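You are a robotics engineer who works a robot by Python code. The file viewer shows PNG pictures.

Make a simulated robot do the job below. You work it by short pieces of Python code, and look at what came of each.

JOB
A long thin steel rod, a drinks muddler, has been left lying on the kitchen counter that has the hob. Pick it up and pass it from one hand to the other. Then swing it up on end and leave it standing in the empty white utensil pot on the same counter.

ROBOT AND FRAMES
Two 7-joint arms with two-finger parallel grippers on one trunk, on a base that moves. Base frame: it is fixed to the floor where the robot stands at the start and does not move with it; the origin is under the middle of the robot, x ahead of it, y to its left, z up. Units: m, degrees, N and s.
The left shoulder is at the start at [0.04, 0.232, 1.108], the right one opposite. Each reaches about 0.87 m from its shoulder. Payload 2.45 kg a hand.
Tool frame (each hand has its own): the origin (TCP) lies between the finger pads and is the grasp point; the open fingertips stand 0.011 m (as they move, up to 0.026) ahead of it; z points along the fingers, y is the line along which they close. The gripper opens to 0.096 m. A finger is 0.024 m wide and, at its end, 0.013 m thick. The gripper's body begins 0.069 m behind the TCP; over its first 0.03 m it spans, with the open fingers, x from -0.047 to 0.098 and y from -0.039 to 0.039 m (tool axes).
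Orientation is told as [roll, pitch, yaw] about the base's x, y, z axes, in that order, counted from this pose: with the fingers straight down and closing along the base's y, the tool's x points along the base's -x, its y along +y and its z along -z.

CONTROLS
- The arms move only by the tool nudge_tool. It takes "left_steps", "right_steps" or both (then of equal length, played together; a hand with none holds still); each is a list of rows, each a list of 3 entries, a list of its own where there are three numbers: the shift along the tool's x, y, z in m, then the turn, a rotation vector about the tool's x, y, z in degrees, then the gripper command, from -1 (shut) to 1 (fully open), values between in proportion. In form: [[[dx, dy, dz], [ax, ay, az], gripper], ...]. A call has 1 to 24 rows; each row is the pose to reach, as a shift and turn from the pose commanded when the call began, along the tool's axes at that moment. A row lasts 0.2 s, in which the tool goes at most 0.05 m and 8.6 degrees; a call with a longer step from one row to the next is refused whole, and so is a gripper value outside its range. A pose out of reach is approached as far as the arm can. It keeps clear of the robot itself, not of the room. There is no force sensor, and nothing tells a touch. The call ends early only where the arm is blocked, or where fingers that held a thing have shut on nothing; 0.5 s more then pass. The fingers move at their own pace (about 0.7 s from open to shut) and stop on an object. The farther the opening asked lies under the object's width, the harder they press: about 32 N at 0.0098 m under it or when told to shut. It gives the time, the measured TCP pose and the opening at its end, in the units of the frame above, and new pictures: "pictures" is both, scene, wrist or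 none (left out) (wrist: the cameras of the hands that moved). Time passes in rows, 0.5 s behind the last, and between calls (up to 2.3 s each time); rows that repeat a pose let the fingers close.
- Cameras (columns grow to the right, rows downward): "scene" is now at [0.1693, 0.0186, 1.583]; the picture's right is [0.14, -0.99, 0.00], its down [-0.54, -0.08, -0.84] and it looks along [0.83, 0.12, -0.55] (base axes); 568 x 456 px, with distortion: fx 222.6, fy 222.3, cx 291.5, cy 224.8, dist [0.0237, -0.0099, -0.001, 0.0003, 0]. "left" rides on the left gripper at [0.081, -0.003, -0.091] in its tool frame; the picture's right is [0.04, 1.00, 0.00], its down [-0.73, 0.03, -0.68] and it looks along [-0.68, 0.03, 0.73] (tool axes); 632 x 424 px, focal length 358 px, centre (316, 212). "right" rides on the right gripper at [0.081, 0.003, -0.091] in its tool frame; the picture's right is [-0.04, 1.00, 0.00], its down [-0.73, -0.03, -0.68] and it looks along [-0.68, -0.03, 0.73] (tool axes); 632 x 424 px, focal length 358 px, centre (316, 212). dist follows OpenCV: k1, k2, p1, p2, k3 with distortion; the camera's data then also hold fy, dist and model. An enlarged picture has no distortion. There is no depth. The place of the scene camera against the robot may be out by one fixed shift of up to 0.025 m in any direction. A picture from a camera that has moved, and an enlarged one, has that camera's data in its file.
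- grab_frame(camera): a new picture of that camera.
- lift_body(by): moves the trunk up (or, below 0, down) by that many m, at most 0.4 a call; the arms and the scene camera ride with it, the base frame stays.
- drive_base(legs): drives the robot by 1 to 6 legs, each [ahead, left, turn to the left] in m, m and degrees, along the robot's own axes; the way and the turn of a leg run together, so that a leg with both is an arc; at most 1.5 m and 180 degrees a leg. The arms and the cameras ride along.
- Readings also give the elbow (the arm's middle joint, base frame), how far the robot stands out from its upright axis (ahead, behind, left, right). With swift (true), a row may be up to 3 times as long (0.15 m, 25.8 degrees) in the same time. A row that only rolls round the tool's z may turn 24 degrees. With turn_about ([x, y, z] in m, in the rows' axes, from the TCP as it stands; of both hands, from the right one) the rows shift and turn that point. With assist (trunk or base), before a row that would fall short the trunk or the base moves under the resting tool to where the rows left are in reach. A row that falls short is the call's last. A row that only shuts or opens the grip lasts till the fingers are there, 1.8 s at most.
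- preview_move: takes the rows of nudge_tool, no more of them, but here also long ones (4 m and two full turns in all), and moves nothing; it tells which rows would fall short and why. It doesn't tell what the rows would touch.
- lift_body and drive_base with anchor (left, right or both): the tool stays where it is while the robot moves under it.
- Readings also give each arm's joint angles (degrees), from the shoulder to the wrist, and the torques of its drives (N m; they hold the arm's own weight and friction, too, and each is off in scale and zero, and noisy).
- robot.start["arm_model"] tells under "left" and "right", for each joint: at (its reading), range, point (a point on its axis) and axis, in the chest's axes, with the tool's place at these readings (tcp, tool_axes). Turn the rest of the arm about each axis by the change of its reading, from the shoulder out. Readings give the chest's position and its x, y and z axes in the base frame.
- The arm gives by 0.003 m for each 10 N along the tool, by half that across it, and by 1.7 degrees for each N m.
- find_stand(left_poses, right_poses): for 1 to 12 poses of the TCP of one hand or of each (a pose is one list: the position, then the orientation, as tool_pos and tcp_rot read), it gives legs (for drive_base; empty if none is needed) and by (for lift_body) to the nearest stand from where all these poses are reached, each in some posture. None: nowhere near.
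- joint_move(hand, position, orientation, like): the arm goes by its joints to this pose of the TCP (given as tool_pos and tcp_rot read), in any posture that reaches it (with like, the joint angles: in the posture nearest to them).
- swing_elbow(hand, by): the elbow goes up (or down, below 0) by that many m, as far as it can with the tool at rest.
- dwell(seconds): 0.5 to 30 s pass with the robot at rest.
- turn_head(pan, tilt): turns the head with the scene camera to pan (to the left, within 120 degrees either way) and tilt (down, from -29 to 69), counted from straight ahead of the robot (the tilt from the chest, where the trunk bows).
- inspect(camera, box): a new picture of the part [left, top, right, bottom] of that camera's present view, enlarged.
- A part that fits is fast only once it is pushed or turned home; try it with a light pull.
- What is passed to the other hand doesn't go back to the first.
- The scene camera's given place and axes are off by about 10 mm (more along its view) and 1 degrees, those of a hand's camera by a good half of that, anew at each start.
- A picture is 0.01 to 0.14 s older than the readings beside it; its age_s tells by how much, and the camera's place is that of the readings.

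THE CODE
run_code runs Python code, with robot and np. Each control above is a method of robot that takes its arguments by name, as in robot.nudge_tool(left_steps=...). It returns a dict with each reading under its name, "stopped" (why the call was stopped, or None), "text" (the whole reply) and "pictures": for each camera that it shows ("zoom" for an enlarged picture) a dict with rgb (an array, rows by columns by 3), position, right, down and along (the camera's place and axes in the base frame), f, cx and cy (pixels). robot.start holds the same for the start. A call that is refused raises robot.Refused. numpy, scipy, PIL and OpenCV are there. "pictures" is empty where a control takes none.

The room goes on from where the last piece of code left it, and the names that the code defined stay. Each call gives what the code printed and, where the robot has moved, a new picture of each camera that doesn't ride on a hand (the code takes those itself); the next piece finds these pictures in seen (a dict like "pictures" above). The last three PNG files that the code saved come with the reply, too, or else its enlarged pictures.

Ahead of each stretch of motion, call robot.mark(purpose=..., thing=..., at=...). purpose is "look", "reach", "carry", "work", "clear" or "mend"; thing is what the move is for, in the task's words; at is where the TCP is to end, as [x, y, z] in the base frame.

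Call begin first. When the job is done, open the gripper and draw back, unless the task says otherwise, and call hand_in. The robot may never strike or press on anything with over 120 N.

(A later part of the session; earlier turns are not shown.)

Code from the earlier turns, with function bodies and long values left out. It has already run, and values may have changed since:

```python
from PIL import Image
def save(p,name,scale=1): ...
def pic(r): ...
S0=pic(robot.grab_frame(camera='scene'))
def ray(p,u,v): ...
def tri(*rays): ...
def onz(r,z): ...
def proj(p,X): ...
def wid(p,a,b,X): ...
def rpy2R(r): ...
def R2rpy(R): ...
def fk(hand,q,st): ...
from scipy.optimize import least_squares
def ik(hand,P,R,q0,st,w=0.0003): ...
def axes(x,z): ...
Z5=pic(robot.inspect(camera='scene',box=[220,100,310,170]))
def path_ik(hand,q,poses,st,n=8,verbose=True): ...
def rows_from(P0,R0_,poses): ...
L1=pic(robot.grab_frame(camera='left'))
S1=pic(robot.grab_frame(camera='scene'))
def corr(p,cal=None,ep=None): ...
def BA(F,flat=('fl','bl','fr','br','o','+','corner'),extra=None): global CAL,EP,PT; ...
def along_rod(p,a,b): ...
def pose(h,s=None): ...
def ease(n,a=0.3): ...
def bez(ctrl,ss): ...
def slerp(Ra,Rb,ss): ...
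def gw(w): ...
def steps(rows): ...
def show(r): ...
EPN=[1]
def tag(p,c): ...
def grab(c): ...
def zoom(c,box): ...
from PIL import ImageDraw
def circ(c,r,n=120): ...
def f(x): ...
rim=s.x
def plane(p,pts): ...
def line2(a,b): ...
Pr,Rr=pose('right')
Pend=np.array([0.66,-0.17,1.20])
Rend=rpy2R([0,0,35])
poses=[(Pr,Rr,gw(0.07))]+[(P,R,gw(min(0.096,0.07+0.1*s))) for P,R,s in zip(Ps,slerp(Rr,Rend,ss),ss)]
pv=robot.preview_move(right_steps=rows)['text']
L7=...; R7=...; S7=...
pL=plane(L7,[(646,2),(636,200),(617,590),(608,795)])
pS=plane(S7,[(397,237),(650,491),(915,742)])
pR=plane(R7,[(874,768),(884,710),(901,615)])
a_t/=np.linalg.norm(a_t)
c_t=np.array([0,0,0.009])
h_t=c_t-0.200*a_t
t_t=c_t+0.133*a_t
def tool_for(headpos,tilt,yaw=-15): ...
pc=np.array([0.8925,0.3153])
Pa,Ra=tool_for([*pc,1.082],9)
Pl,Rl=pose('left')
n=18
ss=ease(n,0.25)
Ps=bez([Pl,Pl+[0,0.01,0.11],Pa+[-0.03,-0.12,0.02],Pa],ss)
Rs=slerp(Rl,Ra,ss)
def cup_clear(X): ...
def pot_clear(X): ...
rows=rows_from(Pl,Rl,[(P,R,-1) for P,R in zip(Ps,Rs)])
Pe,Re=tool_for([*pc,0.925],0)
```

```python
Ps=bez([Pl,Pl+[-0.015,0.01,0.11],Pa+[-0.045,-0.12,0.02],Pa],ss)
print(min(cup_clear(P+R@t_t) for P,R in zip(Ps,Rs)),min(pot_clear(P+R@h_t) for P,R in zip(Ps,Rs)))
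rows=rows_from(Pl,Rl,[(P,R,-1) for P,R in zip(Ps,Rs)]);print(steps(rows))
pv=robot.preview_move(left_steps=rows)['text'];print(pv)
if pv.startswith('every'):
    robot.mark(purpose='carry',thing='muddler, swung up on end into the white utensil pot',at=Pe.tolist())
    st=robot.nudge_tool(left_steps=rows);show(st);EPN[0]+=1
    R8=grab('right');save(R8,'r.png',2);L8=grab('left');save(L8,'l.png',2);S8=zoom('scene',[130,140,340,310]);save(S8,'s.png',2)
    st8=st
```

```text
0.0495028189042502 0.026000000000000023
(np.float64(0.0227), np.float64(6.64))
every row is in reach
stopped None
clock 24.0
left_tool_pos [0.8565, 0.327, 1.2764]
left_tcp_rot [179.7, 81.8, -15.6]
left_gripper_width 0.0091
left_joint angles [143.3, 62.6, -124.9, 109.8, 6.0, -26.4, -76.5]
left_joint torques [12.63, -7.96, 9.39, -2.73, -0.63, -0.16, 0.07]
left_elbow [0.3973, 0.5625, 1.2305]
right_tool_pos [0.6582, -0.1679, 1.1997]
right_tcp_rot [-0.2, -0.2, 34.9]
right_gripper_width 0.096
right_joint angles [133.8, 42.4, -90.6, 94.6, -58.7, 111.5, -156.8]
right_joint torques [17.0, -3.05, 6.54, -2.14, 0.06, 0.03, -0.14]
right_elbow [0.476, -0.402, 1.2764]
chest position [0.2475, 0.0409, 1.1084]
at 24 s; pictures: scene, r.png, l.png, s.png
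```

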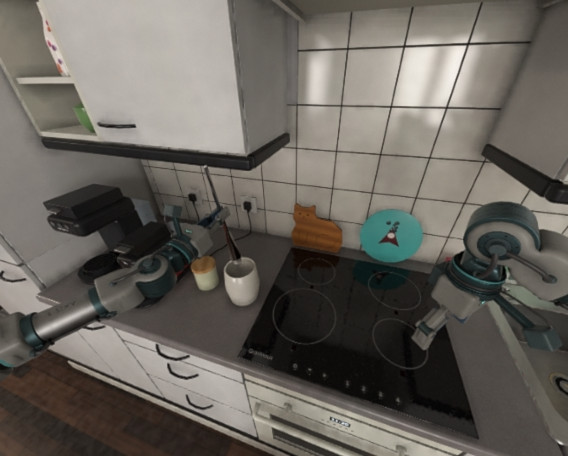

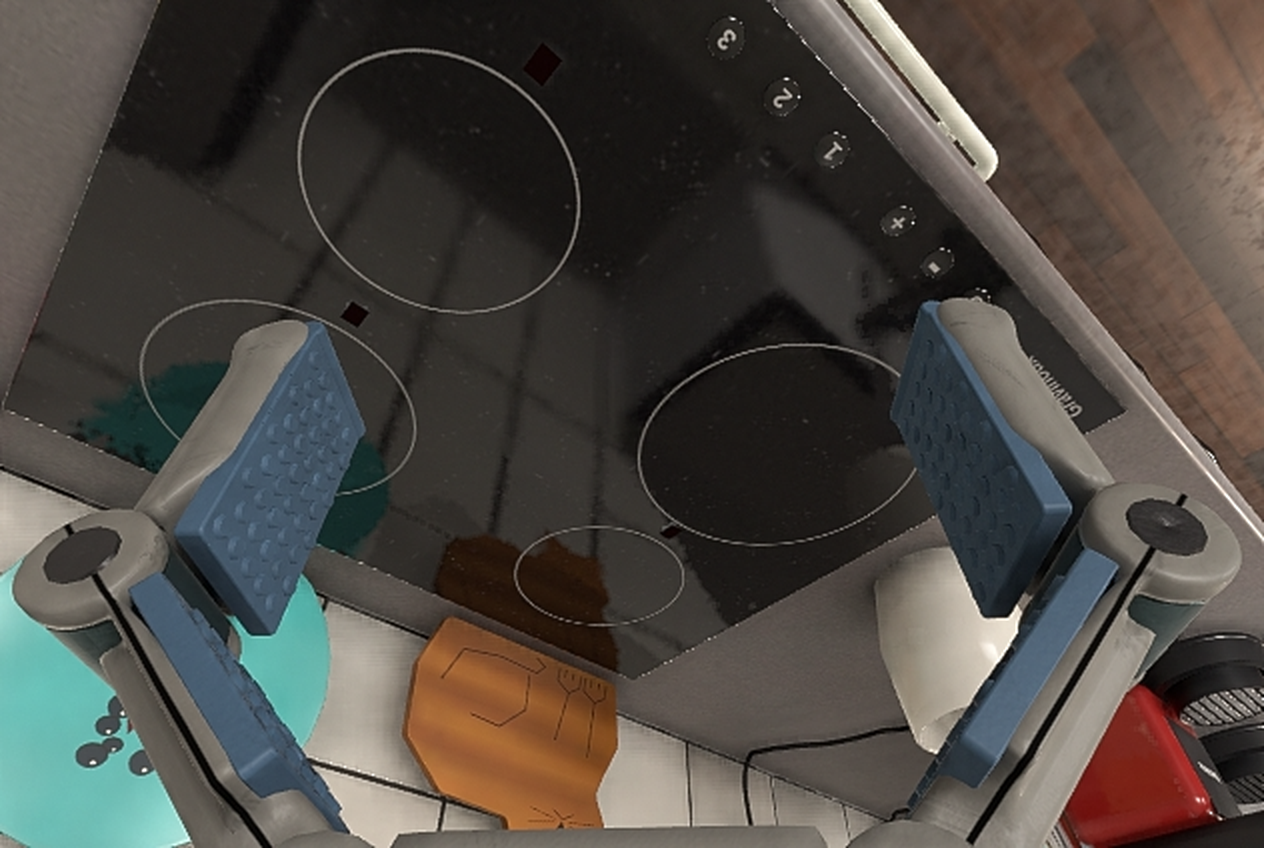

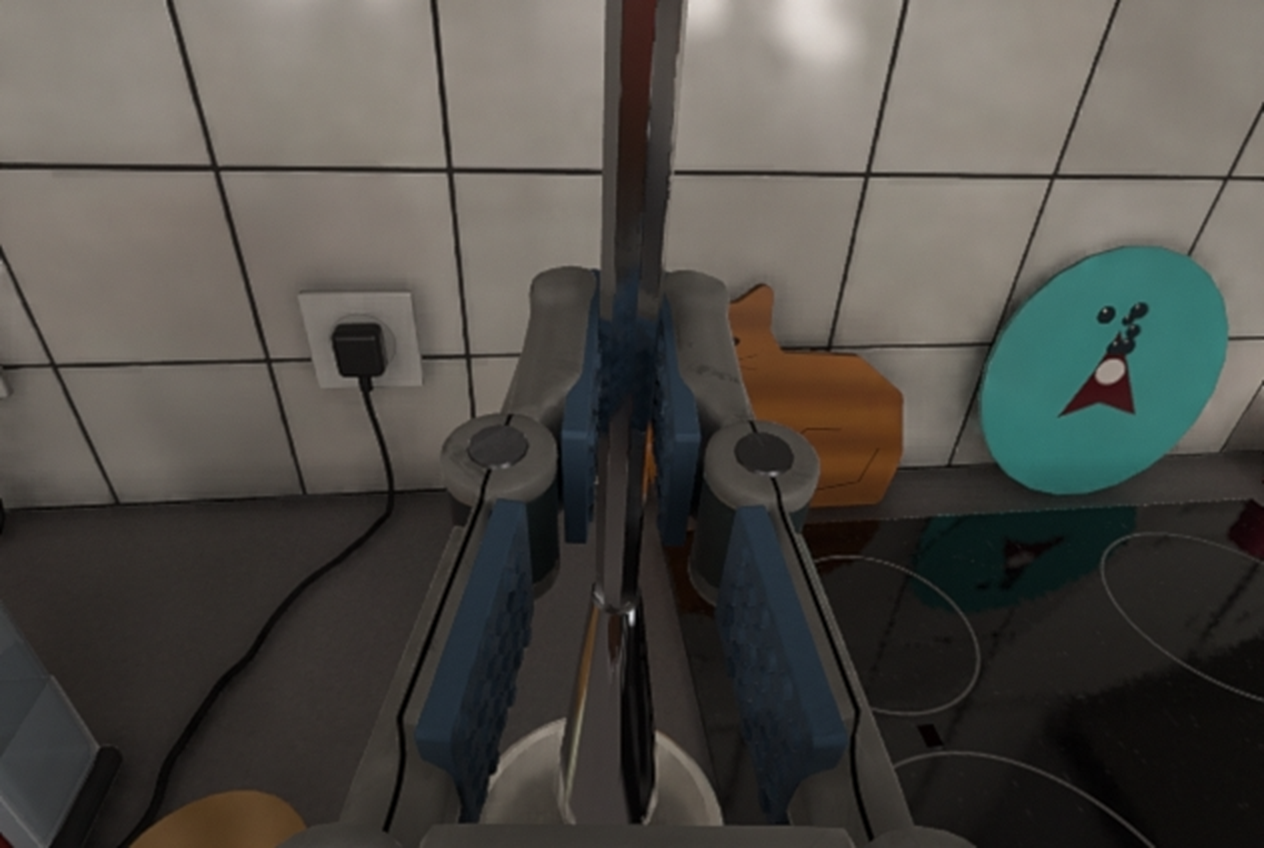

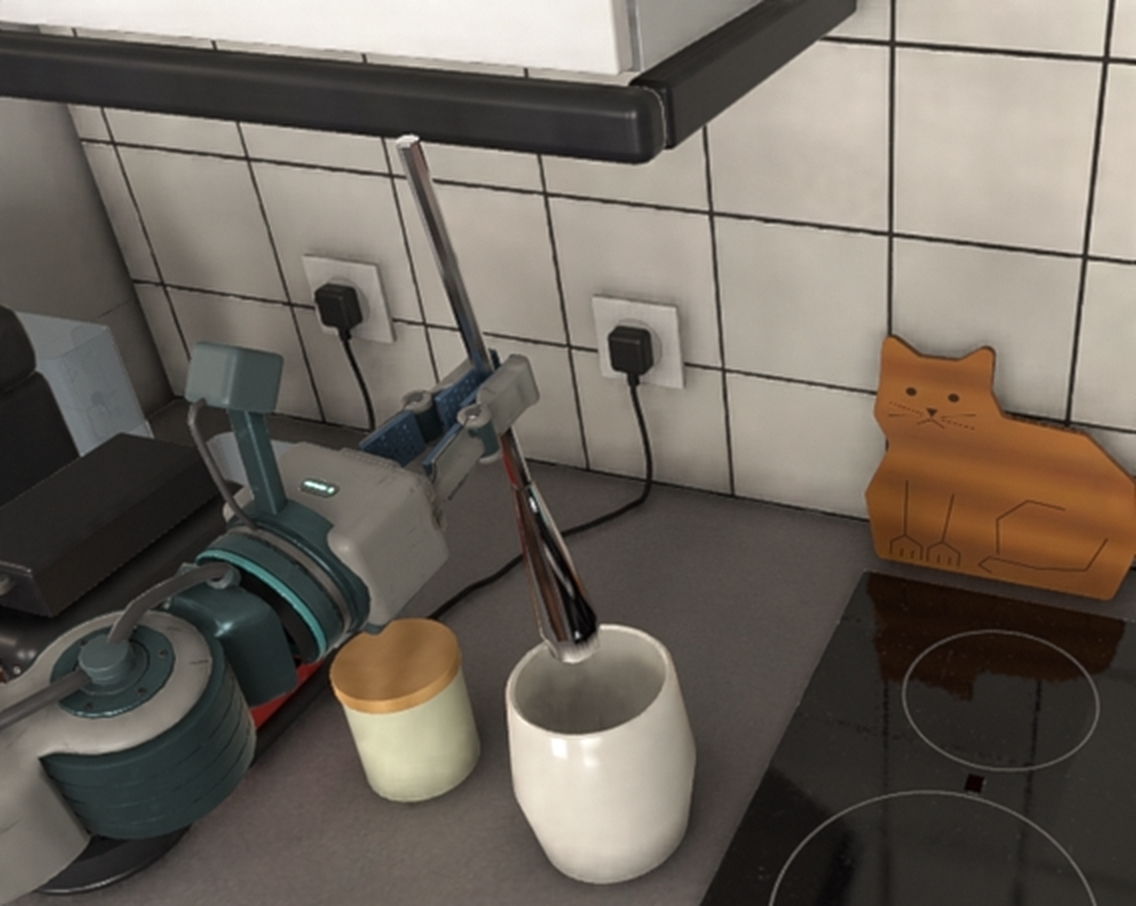

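```python
Pl,Rl=pose('left');print('head',Pl+Rl@h_t,'axis',Rl@a_t)
def overlay(p,name,rodpose=True,extra=()):
    q=corr(p);im=Image.fromarray(p['rgb']).resize((p['rgb'].shape[1]*2,p['rgb'].shape[0]*2),Image.LANCZOS);d=ImageDraw.Draw(im)
    d.line([tuple(2*proj(q,X)) for X in circ(rim[:3],rim[3])],fill='red')
    for c,r_ in extra: d.line([tuple(2*proj(q,X)) for X in circ(c,r_)],fill='blue')
    if rodpose:
        P,R=pose('left')
        for s,r_ in ((0,0.013),(0.026,0.018),(0.133,0.006),(0.333,0.005)):
            c=h_t+s*a_t
            d.line([tuple(2*proj(q,P+R@(c+r_*np.array([0,np.cos(t),np.sin(t)])))) for t in np.linspace(0,6.3,40)],fill='lime')
    im.save(name)
S9=zoom('scene',[160,155,300,315])
overlay(S9,'s.png');overlay(L8,'l.png')
```

```text
head [0.895  0.3156 1.0801] axis [-0.1498  0.0455  0.9877]
at 24 s; pictures: s.png, l.png
```

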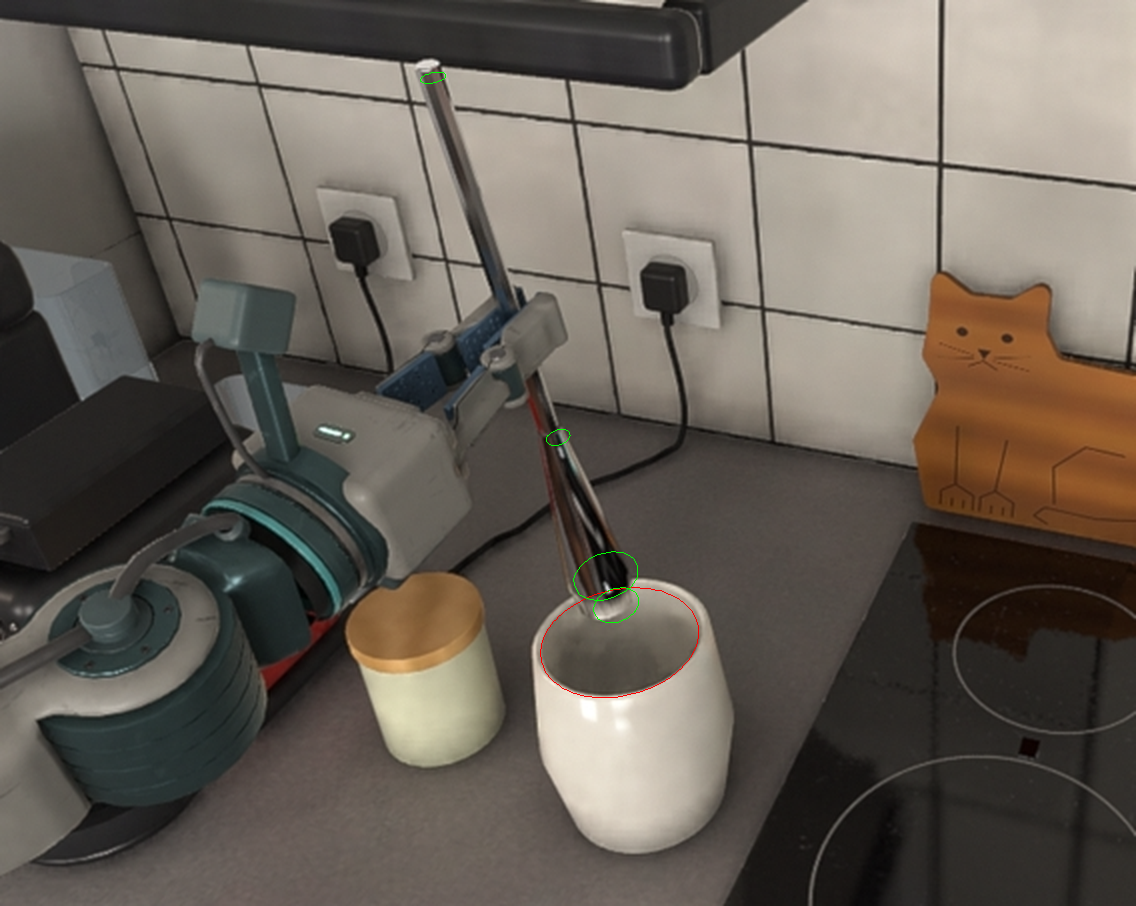

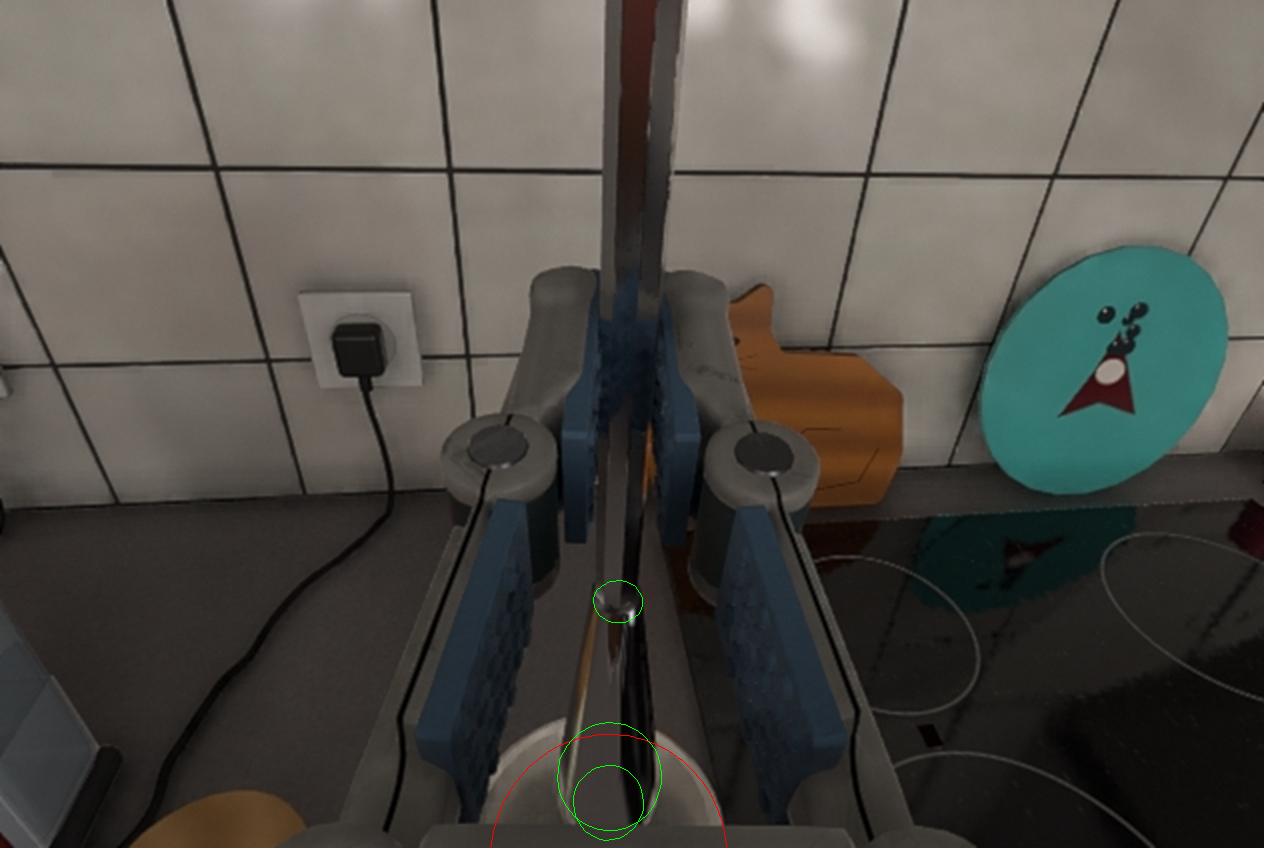

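```python
pc=np.array([0.895,0.316]);h0=Pl+Rl@h_t;h1=np.array([*pc,0.927])
ss=np.array([0.04,0.14,0.28,0.43,0.58,0.72,0.83,0.91,0.96,0.985,1.0])
poses=[]
for s in ss:
    P,R=tool_for(h0+(h1-h0)*s,9*(1-np.clip((s-0.14)/0.69,0,1)));poses.append((P,R,-1));print(round(cup_clear(P+R@t_t),3),end=' ')
rows=rows_from(Pl,Rl,poses);print(steps(rows))
st=robot.nudge_tool(left_steps=rows);show(st);EPN[0]+=1
Pl,Rl=pose('left');print('head',Pl+Rl@h_t,'axis',Rl@a_t,'cmd',poses[-1][0])
L10=grab('left');S10=zoom('scene',[170,185,300,315]);save(L10,'l.png',2);overlay(S10,'s.png');ZL10=zoom('left',[215,285,415,424]);save(ZL10,'lz.png',2);st10=st
```

```text
0.069 0.069 0.059 0.055 0.063 0.077 0.091 0.103 0.11 0.114 0.116 (np.float64(0.0232), np.float64(1.96))
stopped None
clock 26.5
left_tool_pos [0.886, 0.3169, 1.1263]
left_tcp_rot [-33.6, 89.4, 131.5]
left_gripper_width 0.0091
left_joint angles [125.3, 61.4, -123.3, 109.6, -7.4, -30.0, -69.4]
left_joint torques [14.33, -4.03, 10.19, -0.94, -0.63, -0.43, 0.08]
left_elbow [0.4377, 0.5619, 1.1867]
right_tool_pos [0.6582, -0.168, 1.1997]
right_tcp_rot [-0.2, -0.2, 34.9]
right_gripper_width 0.096
right_joint angles [133.8, 42.4, -90.6, 94.7, -58.7, 111.5, -156.8]
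right_joint torques [16.67, -3.58, 6.34, -2.14, 0.09, 0.04, -0.16]
right_elbow [0.4799, -0.3999, 1.2751]
chest position [0.2477, 0.0408, 1.1084]
head [0.8958 0.3147 0.9262] axis [-0.0057 -0.0008  1.    ] cmd [0.8863 0.3183 1.1271]
at 27 s; pictures: scene, l.png, s.png, lz.png
```

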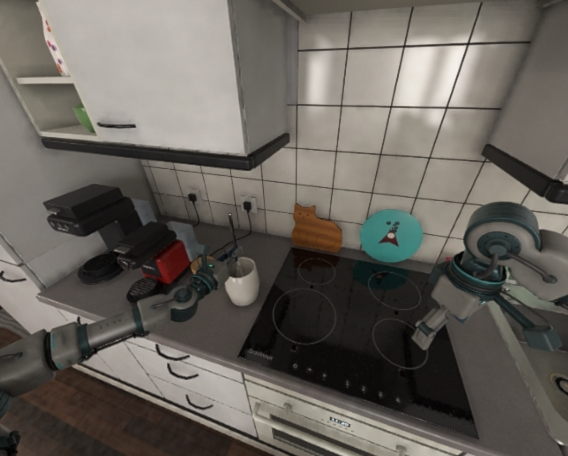

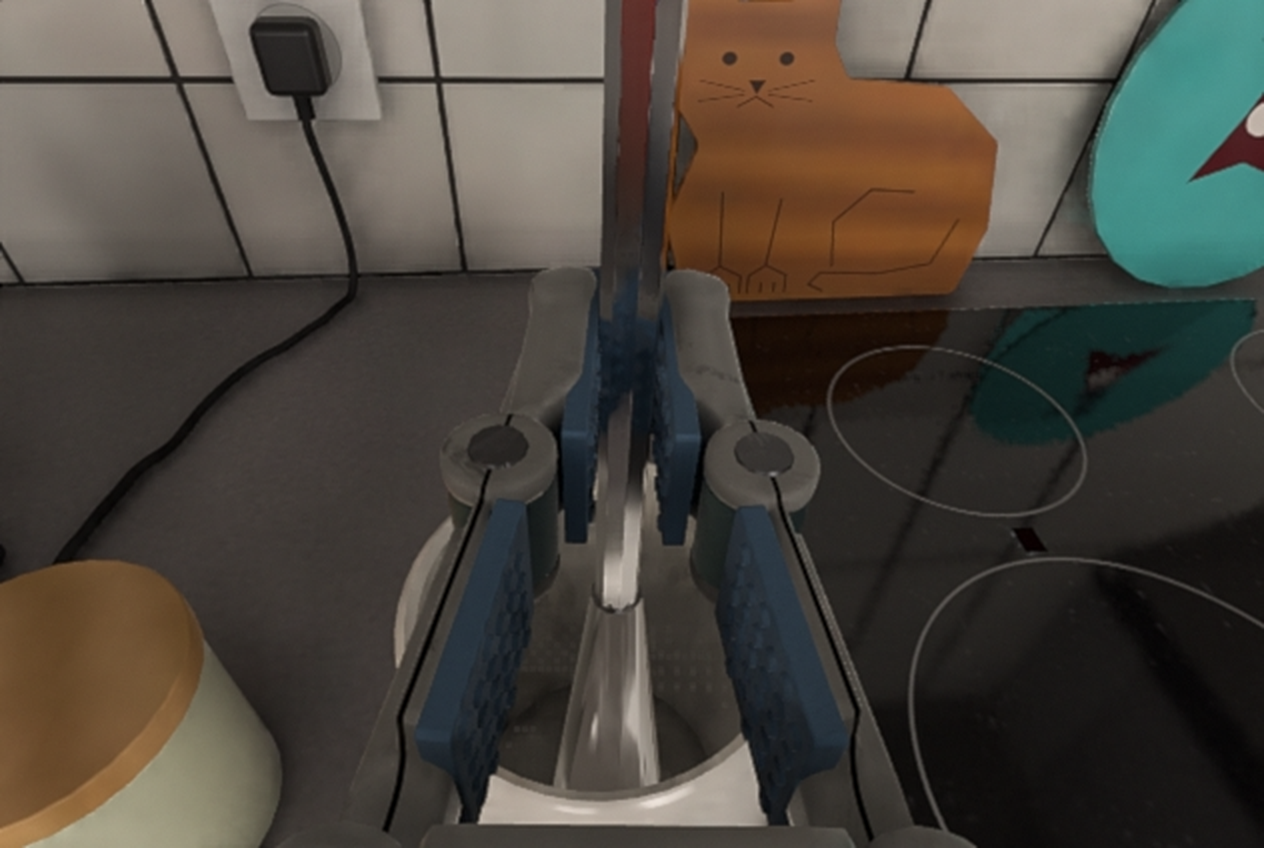

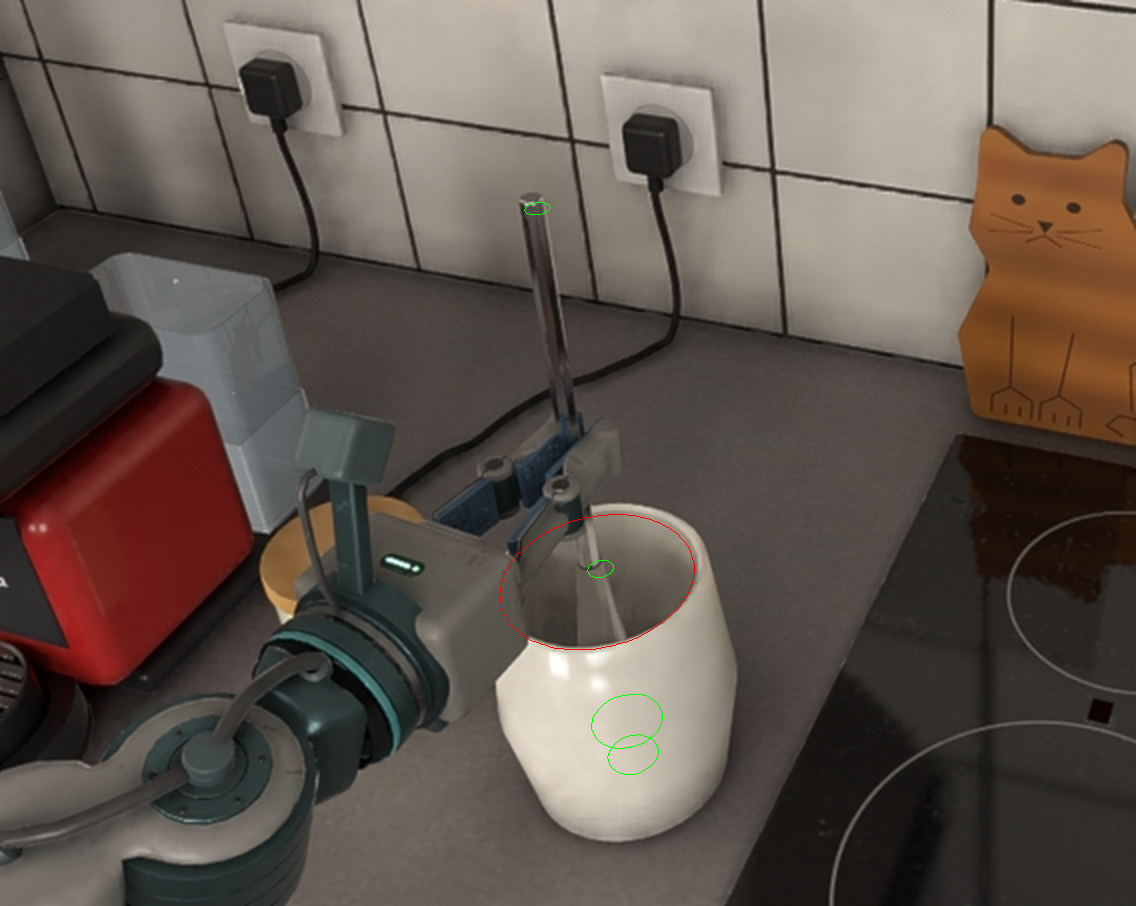

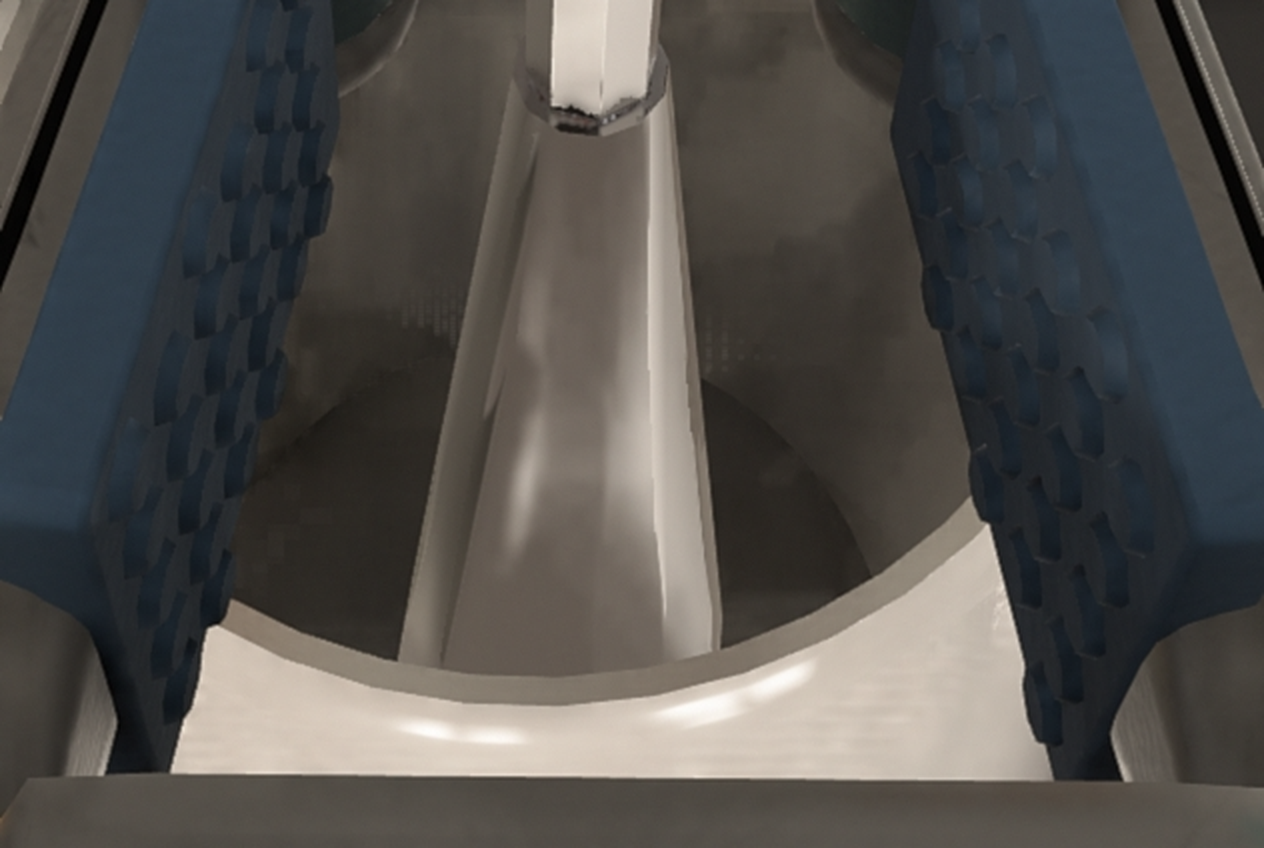

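```python
q=corr(ZL10)
rimpts=[(232,600),(320,640),(400,662),(560,677),(720,650),(880,573),(970,497)]
flo=[(280,452),(350,398),(720,387),(800,458),(845,520),(868,572)]
for zr in (1.053,1.0556):
    s=least_squares(lambda x:[np.linalg.norm(onz(ray(q,u/2,v/2),zr)[:2]-x[:2])-x[2] for u,v in rimpts]+[np.linalg.norm(onz(ray(corr(L10),u/2,v/2),zr)[:2]-x[:2])-x[2]-0.0035 for u,v in [(394,632),(412,560),(445,520)]]+[0.3*(x[2]-0.0465)],[.89,.31,.046]);c=s.x;print(c,s.fun)
    s=least_squares(lambda x:[np.linalg.norm(onz(ray(q,u/2,v/2),x[0])[:2]-c[:2])-x[1] for u,v in flo],[.925,.04]);print(s.x,s.fun)
print('hob square',onz(ray(corr(L10),1028/2,540/2),0.9207),PT['bl'],tri(ray(corr(L10),1028/2,540/2),ray(corr(L8),931/2,735/2),ray(corr(L1),200,222)))
# torque per newton of upward force at the grip
P,R,pts,axs=fk('left',st['left_joint angles'],st);print([round(float(-np.cross(P-p,[0,0,1])@a),2) for p,a in zip(pts,axs)])
```

```text
[0.8997 0.3194 0.0466] [-0.0002 -0.0002 -0.0001  0.0001  0.0001  0.0001  0.      0.0003  0.0005
 -0.0005  0.    ]
[0.9213 0.0447] [ 0.0001 -0.0004  0.0003 -0.      0.0001 -0.0001]
[0.8981 0.3198 0.0458] [-0.0002 -0.0001 -0.0001  0.0001  0.0001  0.0001  0.      0.0003  0.0005
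 -0.0006 -0.0002]
[0.9264 0.0439] [ 0.0001 -0.0004  0.0003 -0.0001  0.0001 -0.0001]
hob square [0.9646 0.0773 0.9207] [0.9648 0.0739 0.9207] (array([0.9674, 0.0722, 0.916 ]), [0.0006, 0.0006, 0.0004])
[-0.62, 0.02, -0.52, 0.12, 0.1, 0.07, 0.0]
at 27 s; pictures: none, as the robot has not moved
```

```python
Pl,Rl=pose('left')
rows=[[(Rl.T@np.array([0,0,-d_])).tolist(),[0,0,0],-1] for d_ in (0.0018,0.0032)]
st=robot.nudge_tool(left_steps=rows);show(st);EPN[0]+=1
Pl,Rl=pose('left');print('head',Pl+Rl@h_t,'axis',Rl@a_t)
ZL11=zoom('left',[215,285,415,424]);save(ZL11,'lz.png',2)
```

```text
stopped None
clock 27.2
left_tool_pos [0.8855, 0.3179, 1.1252]
left_tcp_rot [-34.0, 89.4, 131.1]
left_gripper_width 0.0091
left_joint angles [124.8, 61.6, -123.1, 109.8, -7.9, -30.2, -69.2]
left_joint torques [14.44, -4.63, 9.85, -0.92, -0.65, -0.48, 0.09]
left_elbow [0.4309, 0.5632, 1.1823]
right_tool_pos [0.6583, -0.168, 1.1996]
right_tcp_rot [-0.2, -0.2, 34.9]
right_gripper_width 0.096
right_joint angles [133.8, 42.4, -90.6, 94.7, -58.7, 111.5, -156.8]
right_joint torques [17.02, -3.41, 6.55, -2.57, 0.03, 0.06, -0.12]
right_elbow [0.4799, -0.3999, 1.2751]
chest position [0.2477, 0.0408, 1.1084]
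head [0.8953 0.3157 0.9251] axis [-0.0057 -0.0008  1.    ]
at 27 s; pictures: scene, lz.png
```

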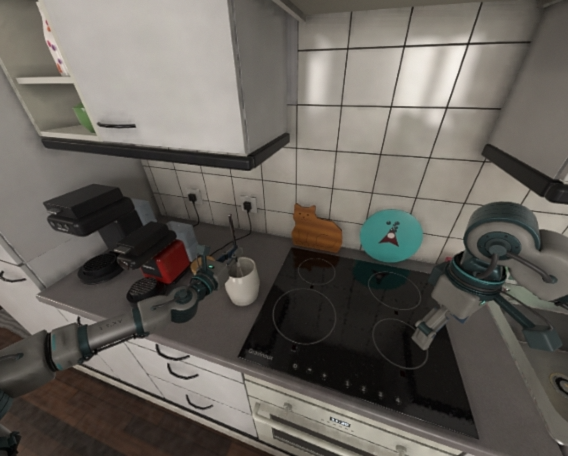

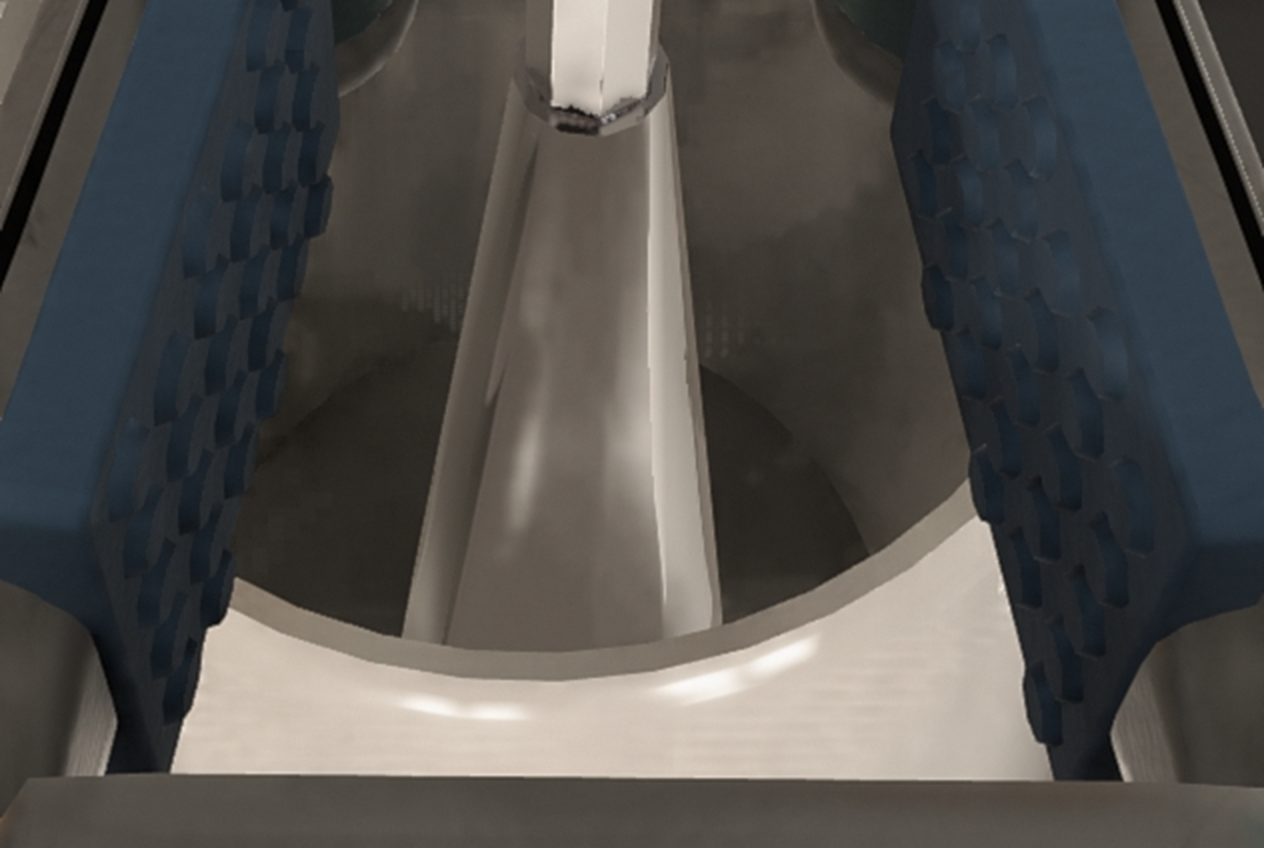

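```python
rows=[[(Rl.T@np.array([0,0,-d_])).tolist(),[0,0,0],-1] for d_ in (0.0018,0.0032)]
st=robot.nudge_tool(left_steps=rows);show(st);EPN[0]+=1
Pl,Rl=pose('left');print('head',Pl+Rl@h_t,'axis',Rl@a_t)
ZL12=zoom('left',[215,285,415,424]);save(ZL12,'lz.png',2)
```

```text
stopped None
clock 28.1
left_tool_pos [0.8862, 0.3175, 1.1222]
left_tcp_rot [-34.1, 89.3, 130.9]
left_gripper_width 0.0091
left_joint angles [124.2, 61.7, -122.8, 109.7, -8.6, -30.0, -68.9]
left_joint torques [15.07, -4.0, 9.33, -0.49, -0.54, -0.42, -0.01]
left_elbow [0.4342, 0.5621, 1.1828]
right_tool_pos [0.6582, -0.168, 1.1997]
right_tcp_rot [-0.2, -0.2, 34.9]
right_gripper_width 0.096
right_joint angles [133.8, 42.4, -90.6, 94.7, -58.7, 111.5, -156.8]
right_joint torques [16.53, -3.4, 6.73, -2.6, 0.01, -0.03, -0.18]
right_elbow [0.4781, -0.4007, 1.2786]
chest position [0.2477, 0.0408, 1.1084]
head [0.8958 0.3156 0.9221] axis [-0.0046 -0.0021  1.    ]
at 28 s; pictures: scene, lz.png
```

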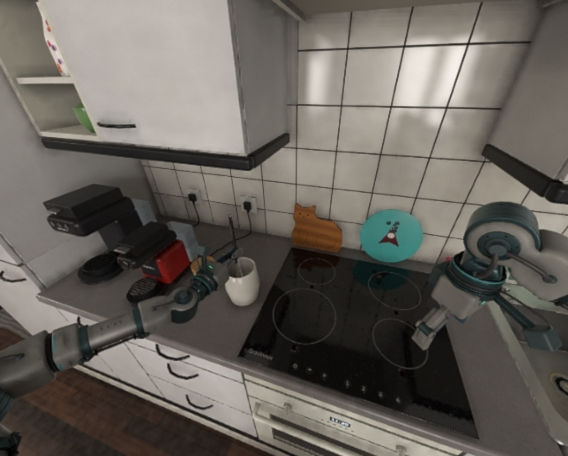

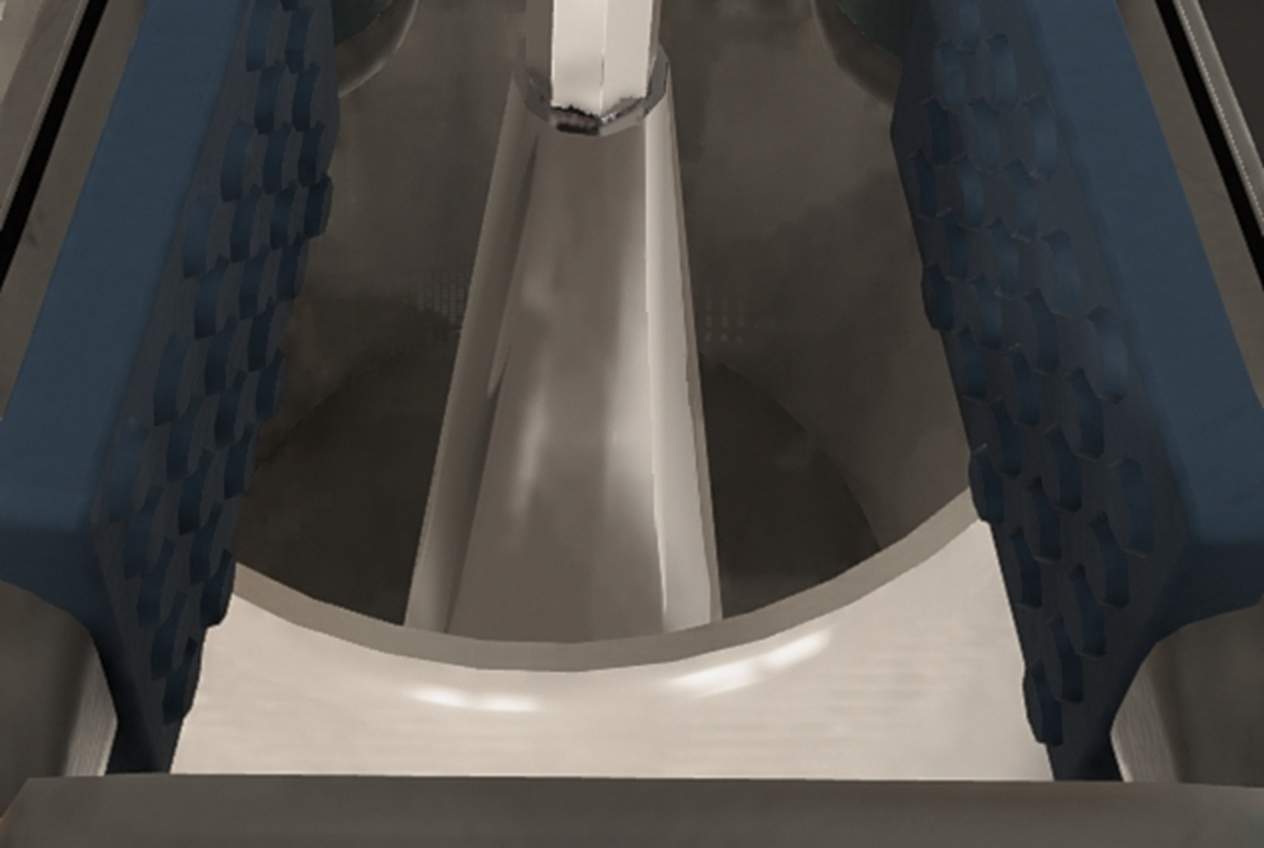

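```python
rows=[[(Rl.T@np.array([0,0,-d_])).tolist(),[0,0,0],-1] for d_ in (0.0015,0.0026)]
st=robot.nudge_tool(left_steps=rows);show(st);EPN[0]+=1
Pl,Rl=pose('left');print('head',Pl+Rl@h_t,'axis',Rl@a_t)
ZL13=zoom('left',[215,285,415,424]);save(ZL13,'lz.png',2)
```

```text
stopped None
clock 28.8
left_tool_pos [0.8863, 0.3181, 1.1188]
left_tcp_rot [-32.3, 89.3, 132.7]
left_gripper_width 0.0091
left_joint angles [123.6, 61.8, -122.6, 109.8, -9.2, -30.3, -68.6]
left_joint torques [14.41, -4.5, 10.05, -1.17, -0.69, -0.5, 0.09]
left_elbow [0.4339, 0.5633, 1.181]
right_tool_pos [0.6582, -0.168, 1.1996]
right_tcp_rot [-0.2, -0.2, 34.9]
right_gripper_width 0.096
right_joint angles [133.8, 42.4, -90.6, 94.7, -58.7, 111.5, -156.8]
right_joint torques [16.62, -2.92, 6.47, -2.24, 0.04, 0.05, -0.13]
right_elbow [0.4781, -0.4007, 1.2786]
chest position [0.2477, 0.0408, 1.1084]
head [0.8959 0.3161 0.9187] axis [-0.0043 -0.0019  1.    ]
at 29 s; pictures: scene, lz.png
```

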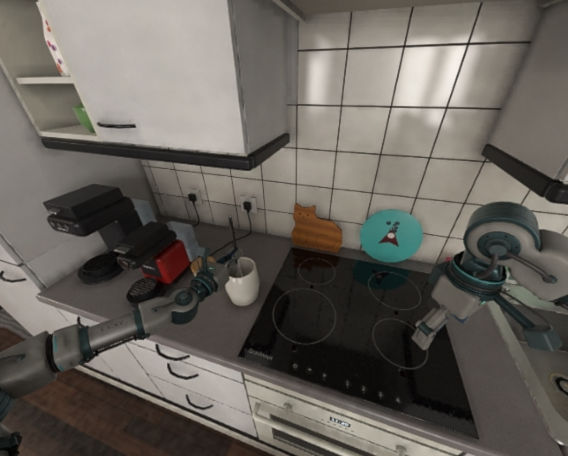

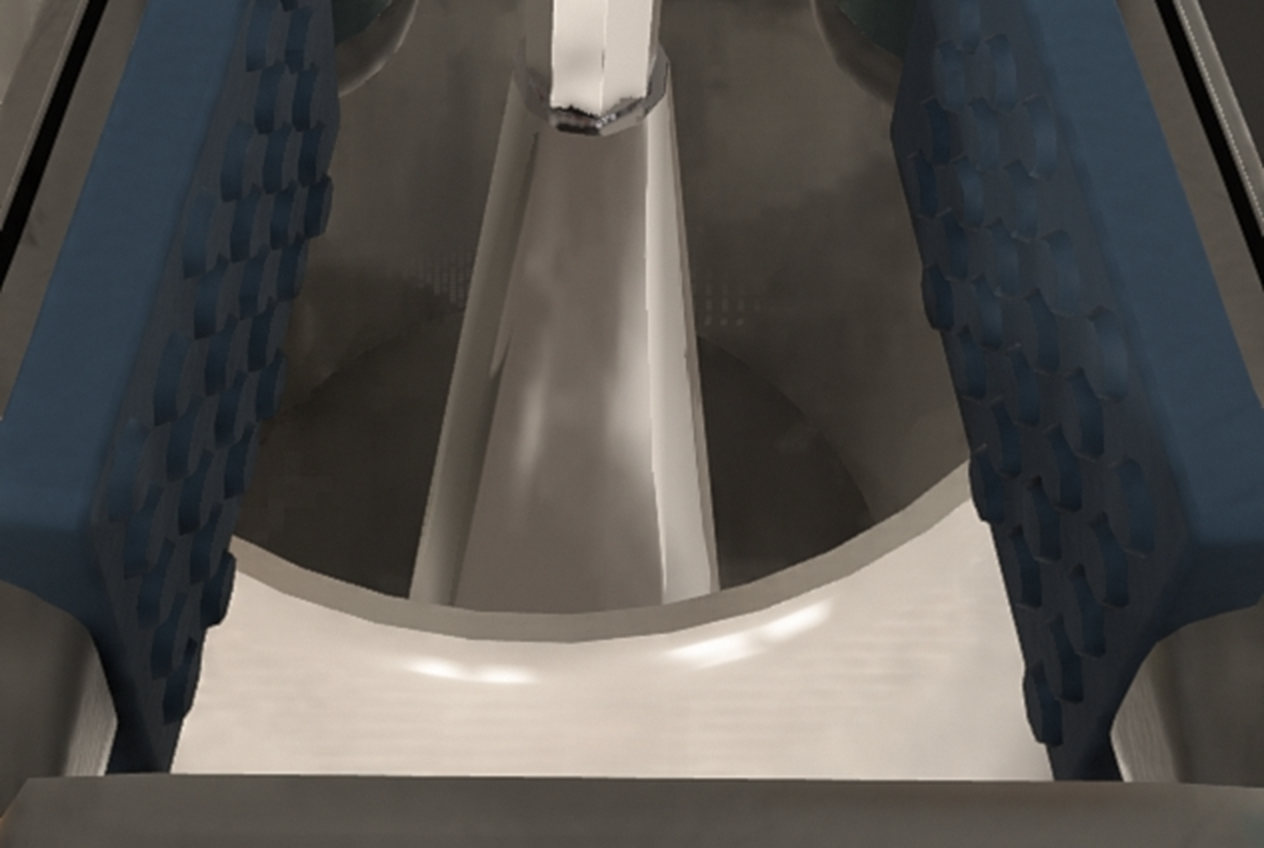

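```python
S13=zoom('scene',[200,200,290,312]);L13=grab('left');overlay(S13,'s.png',extra=[([rim[0],rim[1],0.917],0.046)])
ZH=zoom('scene',[225,335,275,375]);save(ZH,'h.png',2)
ZR=zoom('right',[400,230,560,390]);overlay(ZR,'r.png',extra=[([rim[0],rim[1],0.917],0.046)])
outer=[(L8,(500,760)),(L8,(530,734)),(L8,(562,719)),(L8,(660,733)),(L8,(700,768)),(L8,(720,808)),(L10,(394,632)),(L10,(412,560)),(L10,(445,520)),(ZL10,(220,627)),(ZL10,(380,687)),(ZL10,(560,706)),(ZL10,(740,672)),(ZL10,(900,596)),(ZL10,(985,525))]
s=least_squares(lambda x:[np.linalg.norm(onz(ray(corr(p),u/2,v/2),x[2])[:2]-x[:2])-x[3] for p,(u,v) in outer],[.89,.31,1.05,.05]);print(s.x,s.fun)
c=s.x;s=least_squares(lambda x:[np.linalg.norm(onz(ray(corr(ZL10),u/2,v/2),x[0])[:2]-c[:2])-x[1] for u,v in flo],[.925,.04]);print(s.x)
```

```text
[0.8985 0.3191 1.0575 0.0489] [ 0.0001 -0.0001 -0.     -0.0008  0.0004  0.0012  0.0011  0.0005 -0.0011
 -0.0001 -0.0001  0.     -0.0002 -0.0003 -0.0006]
[0.928  0.0427]
at 29 s; pictures: s.png, h.png, r.png
```

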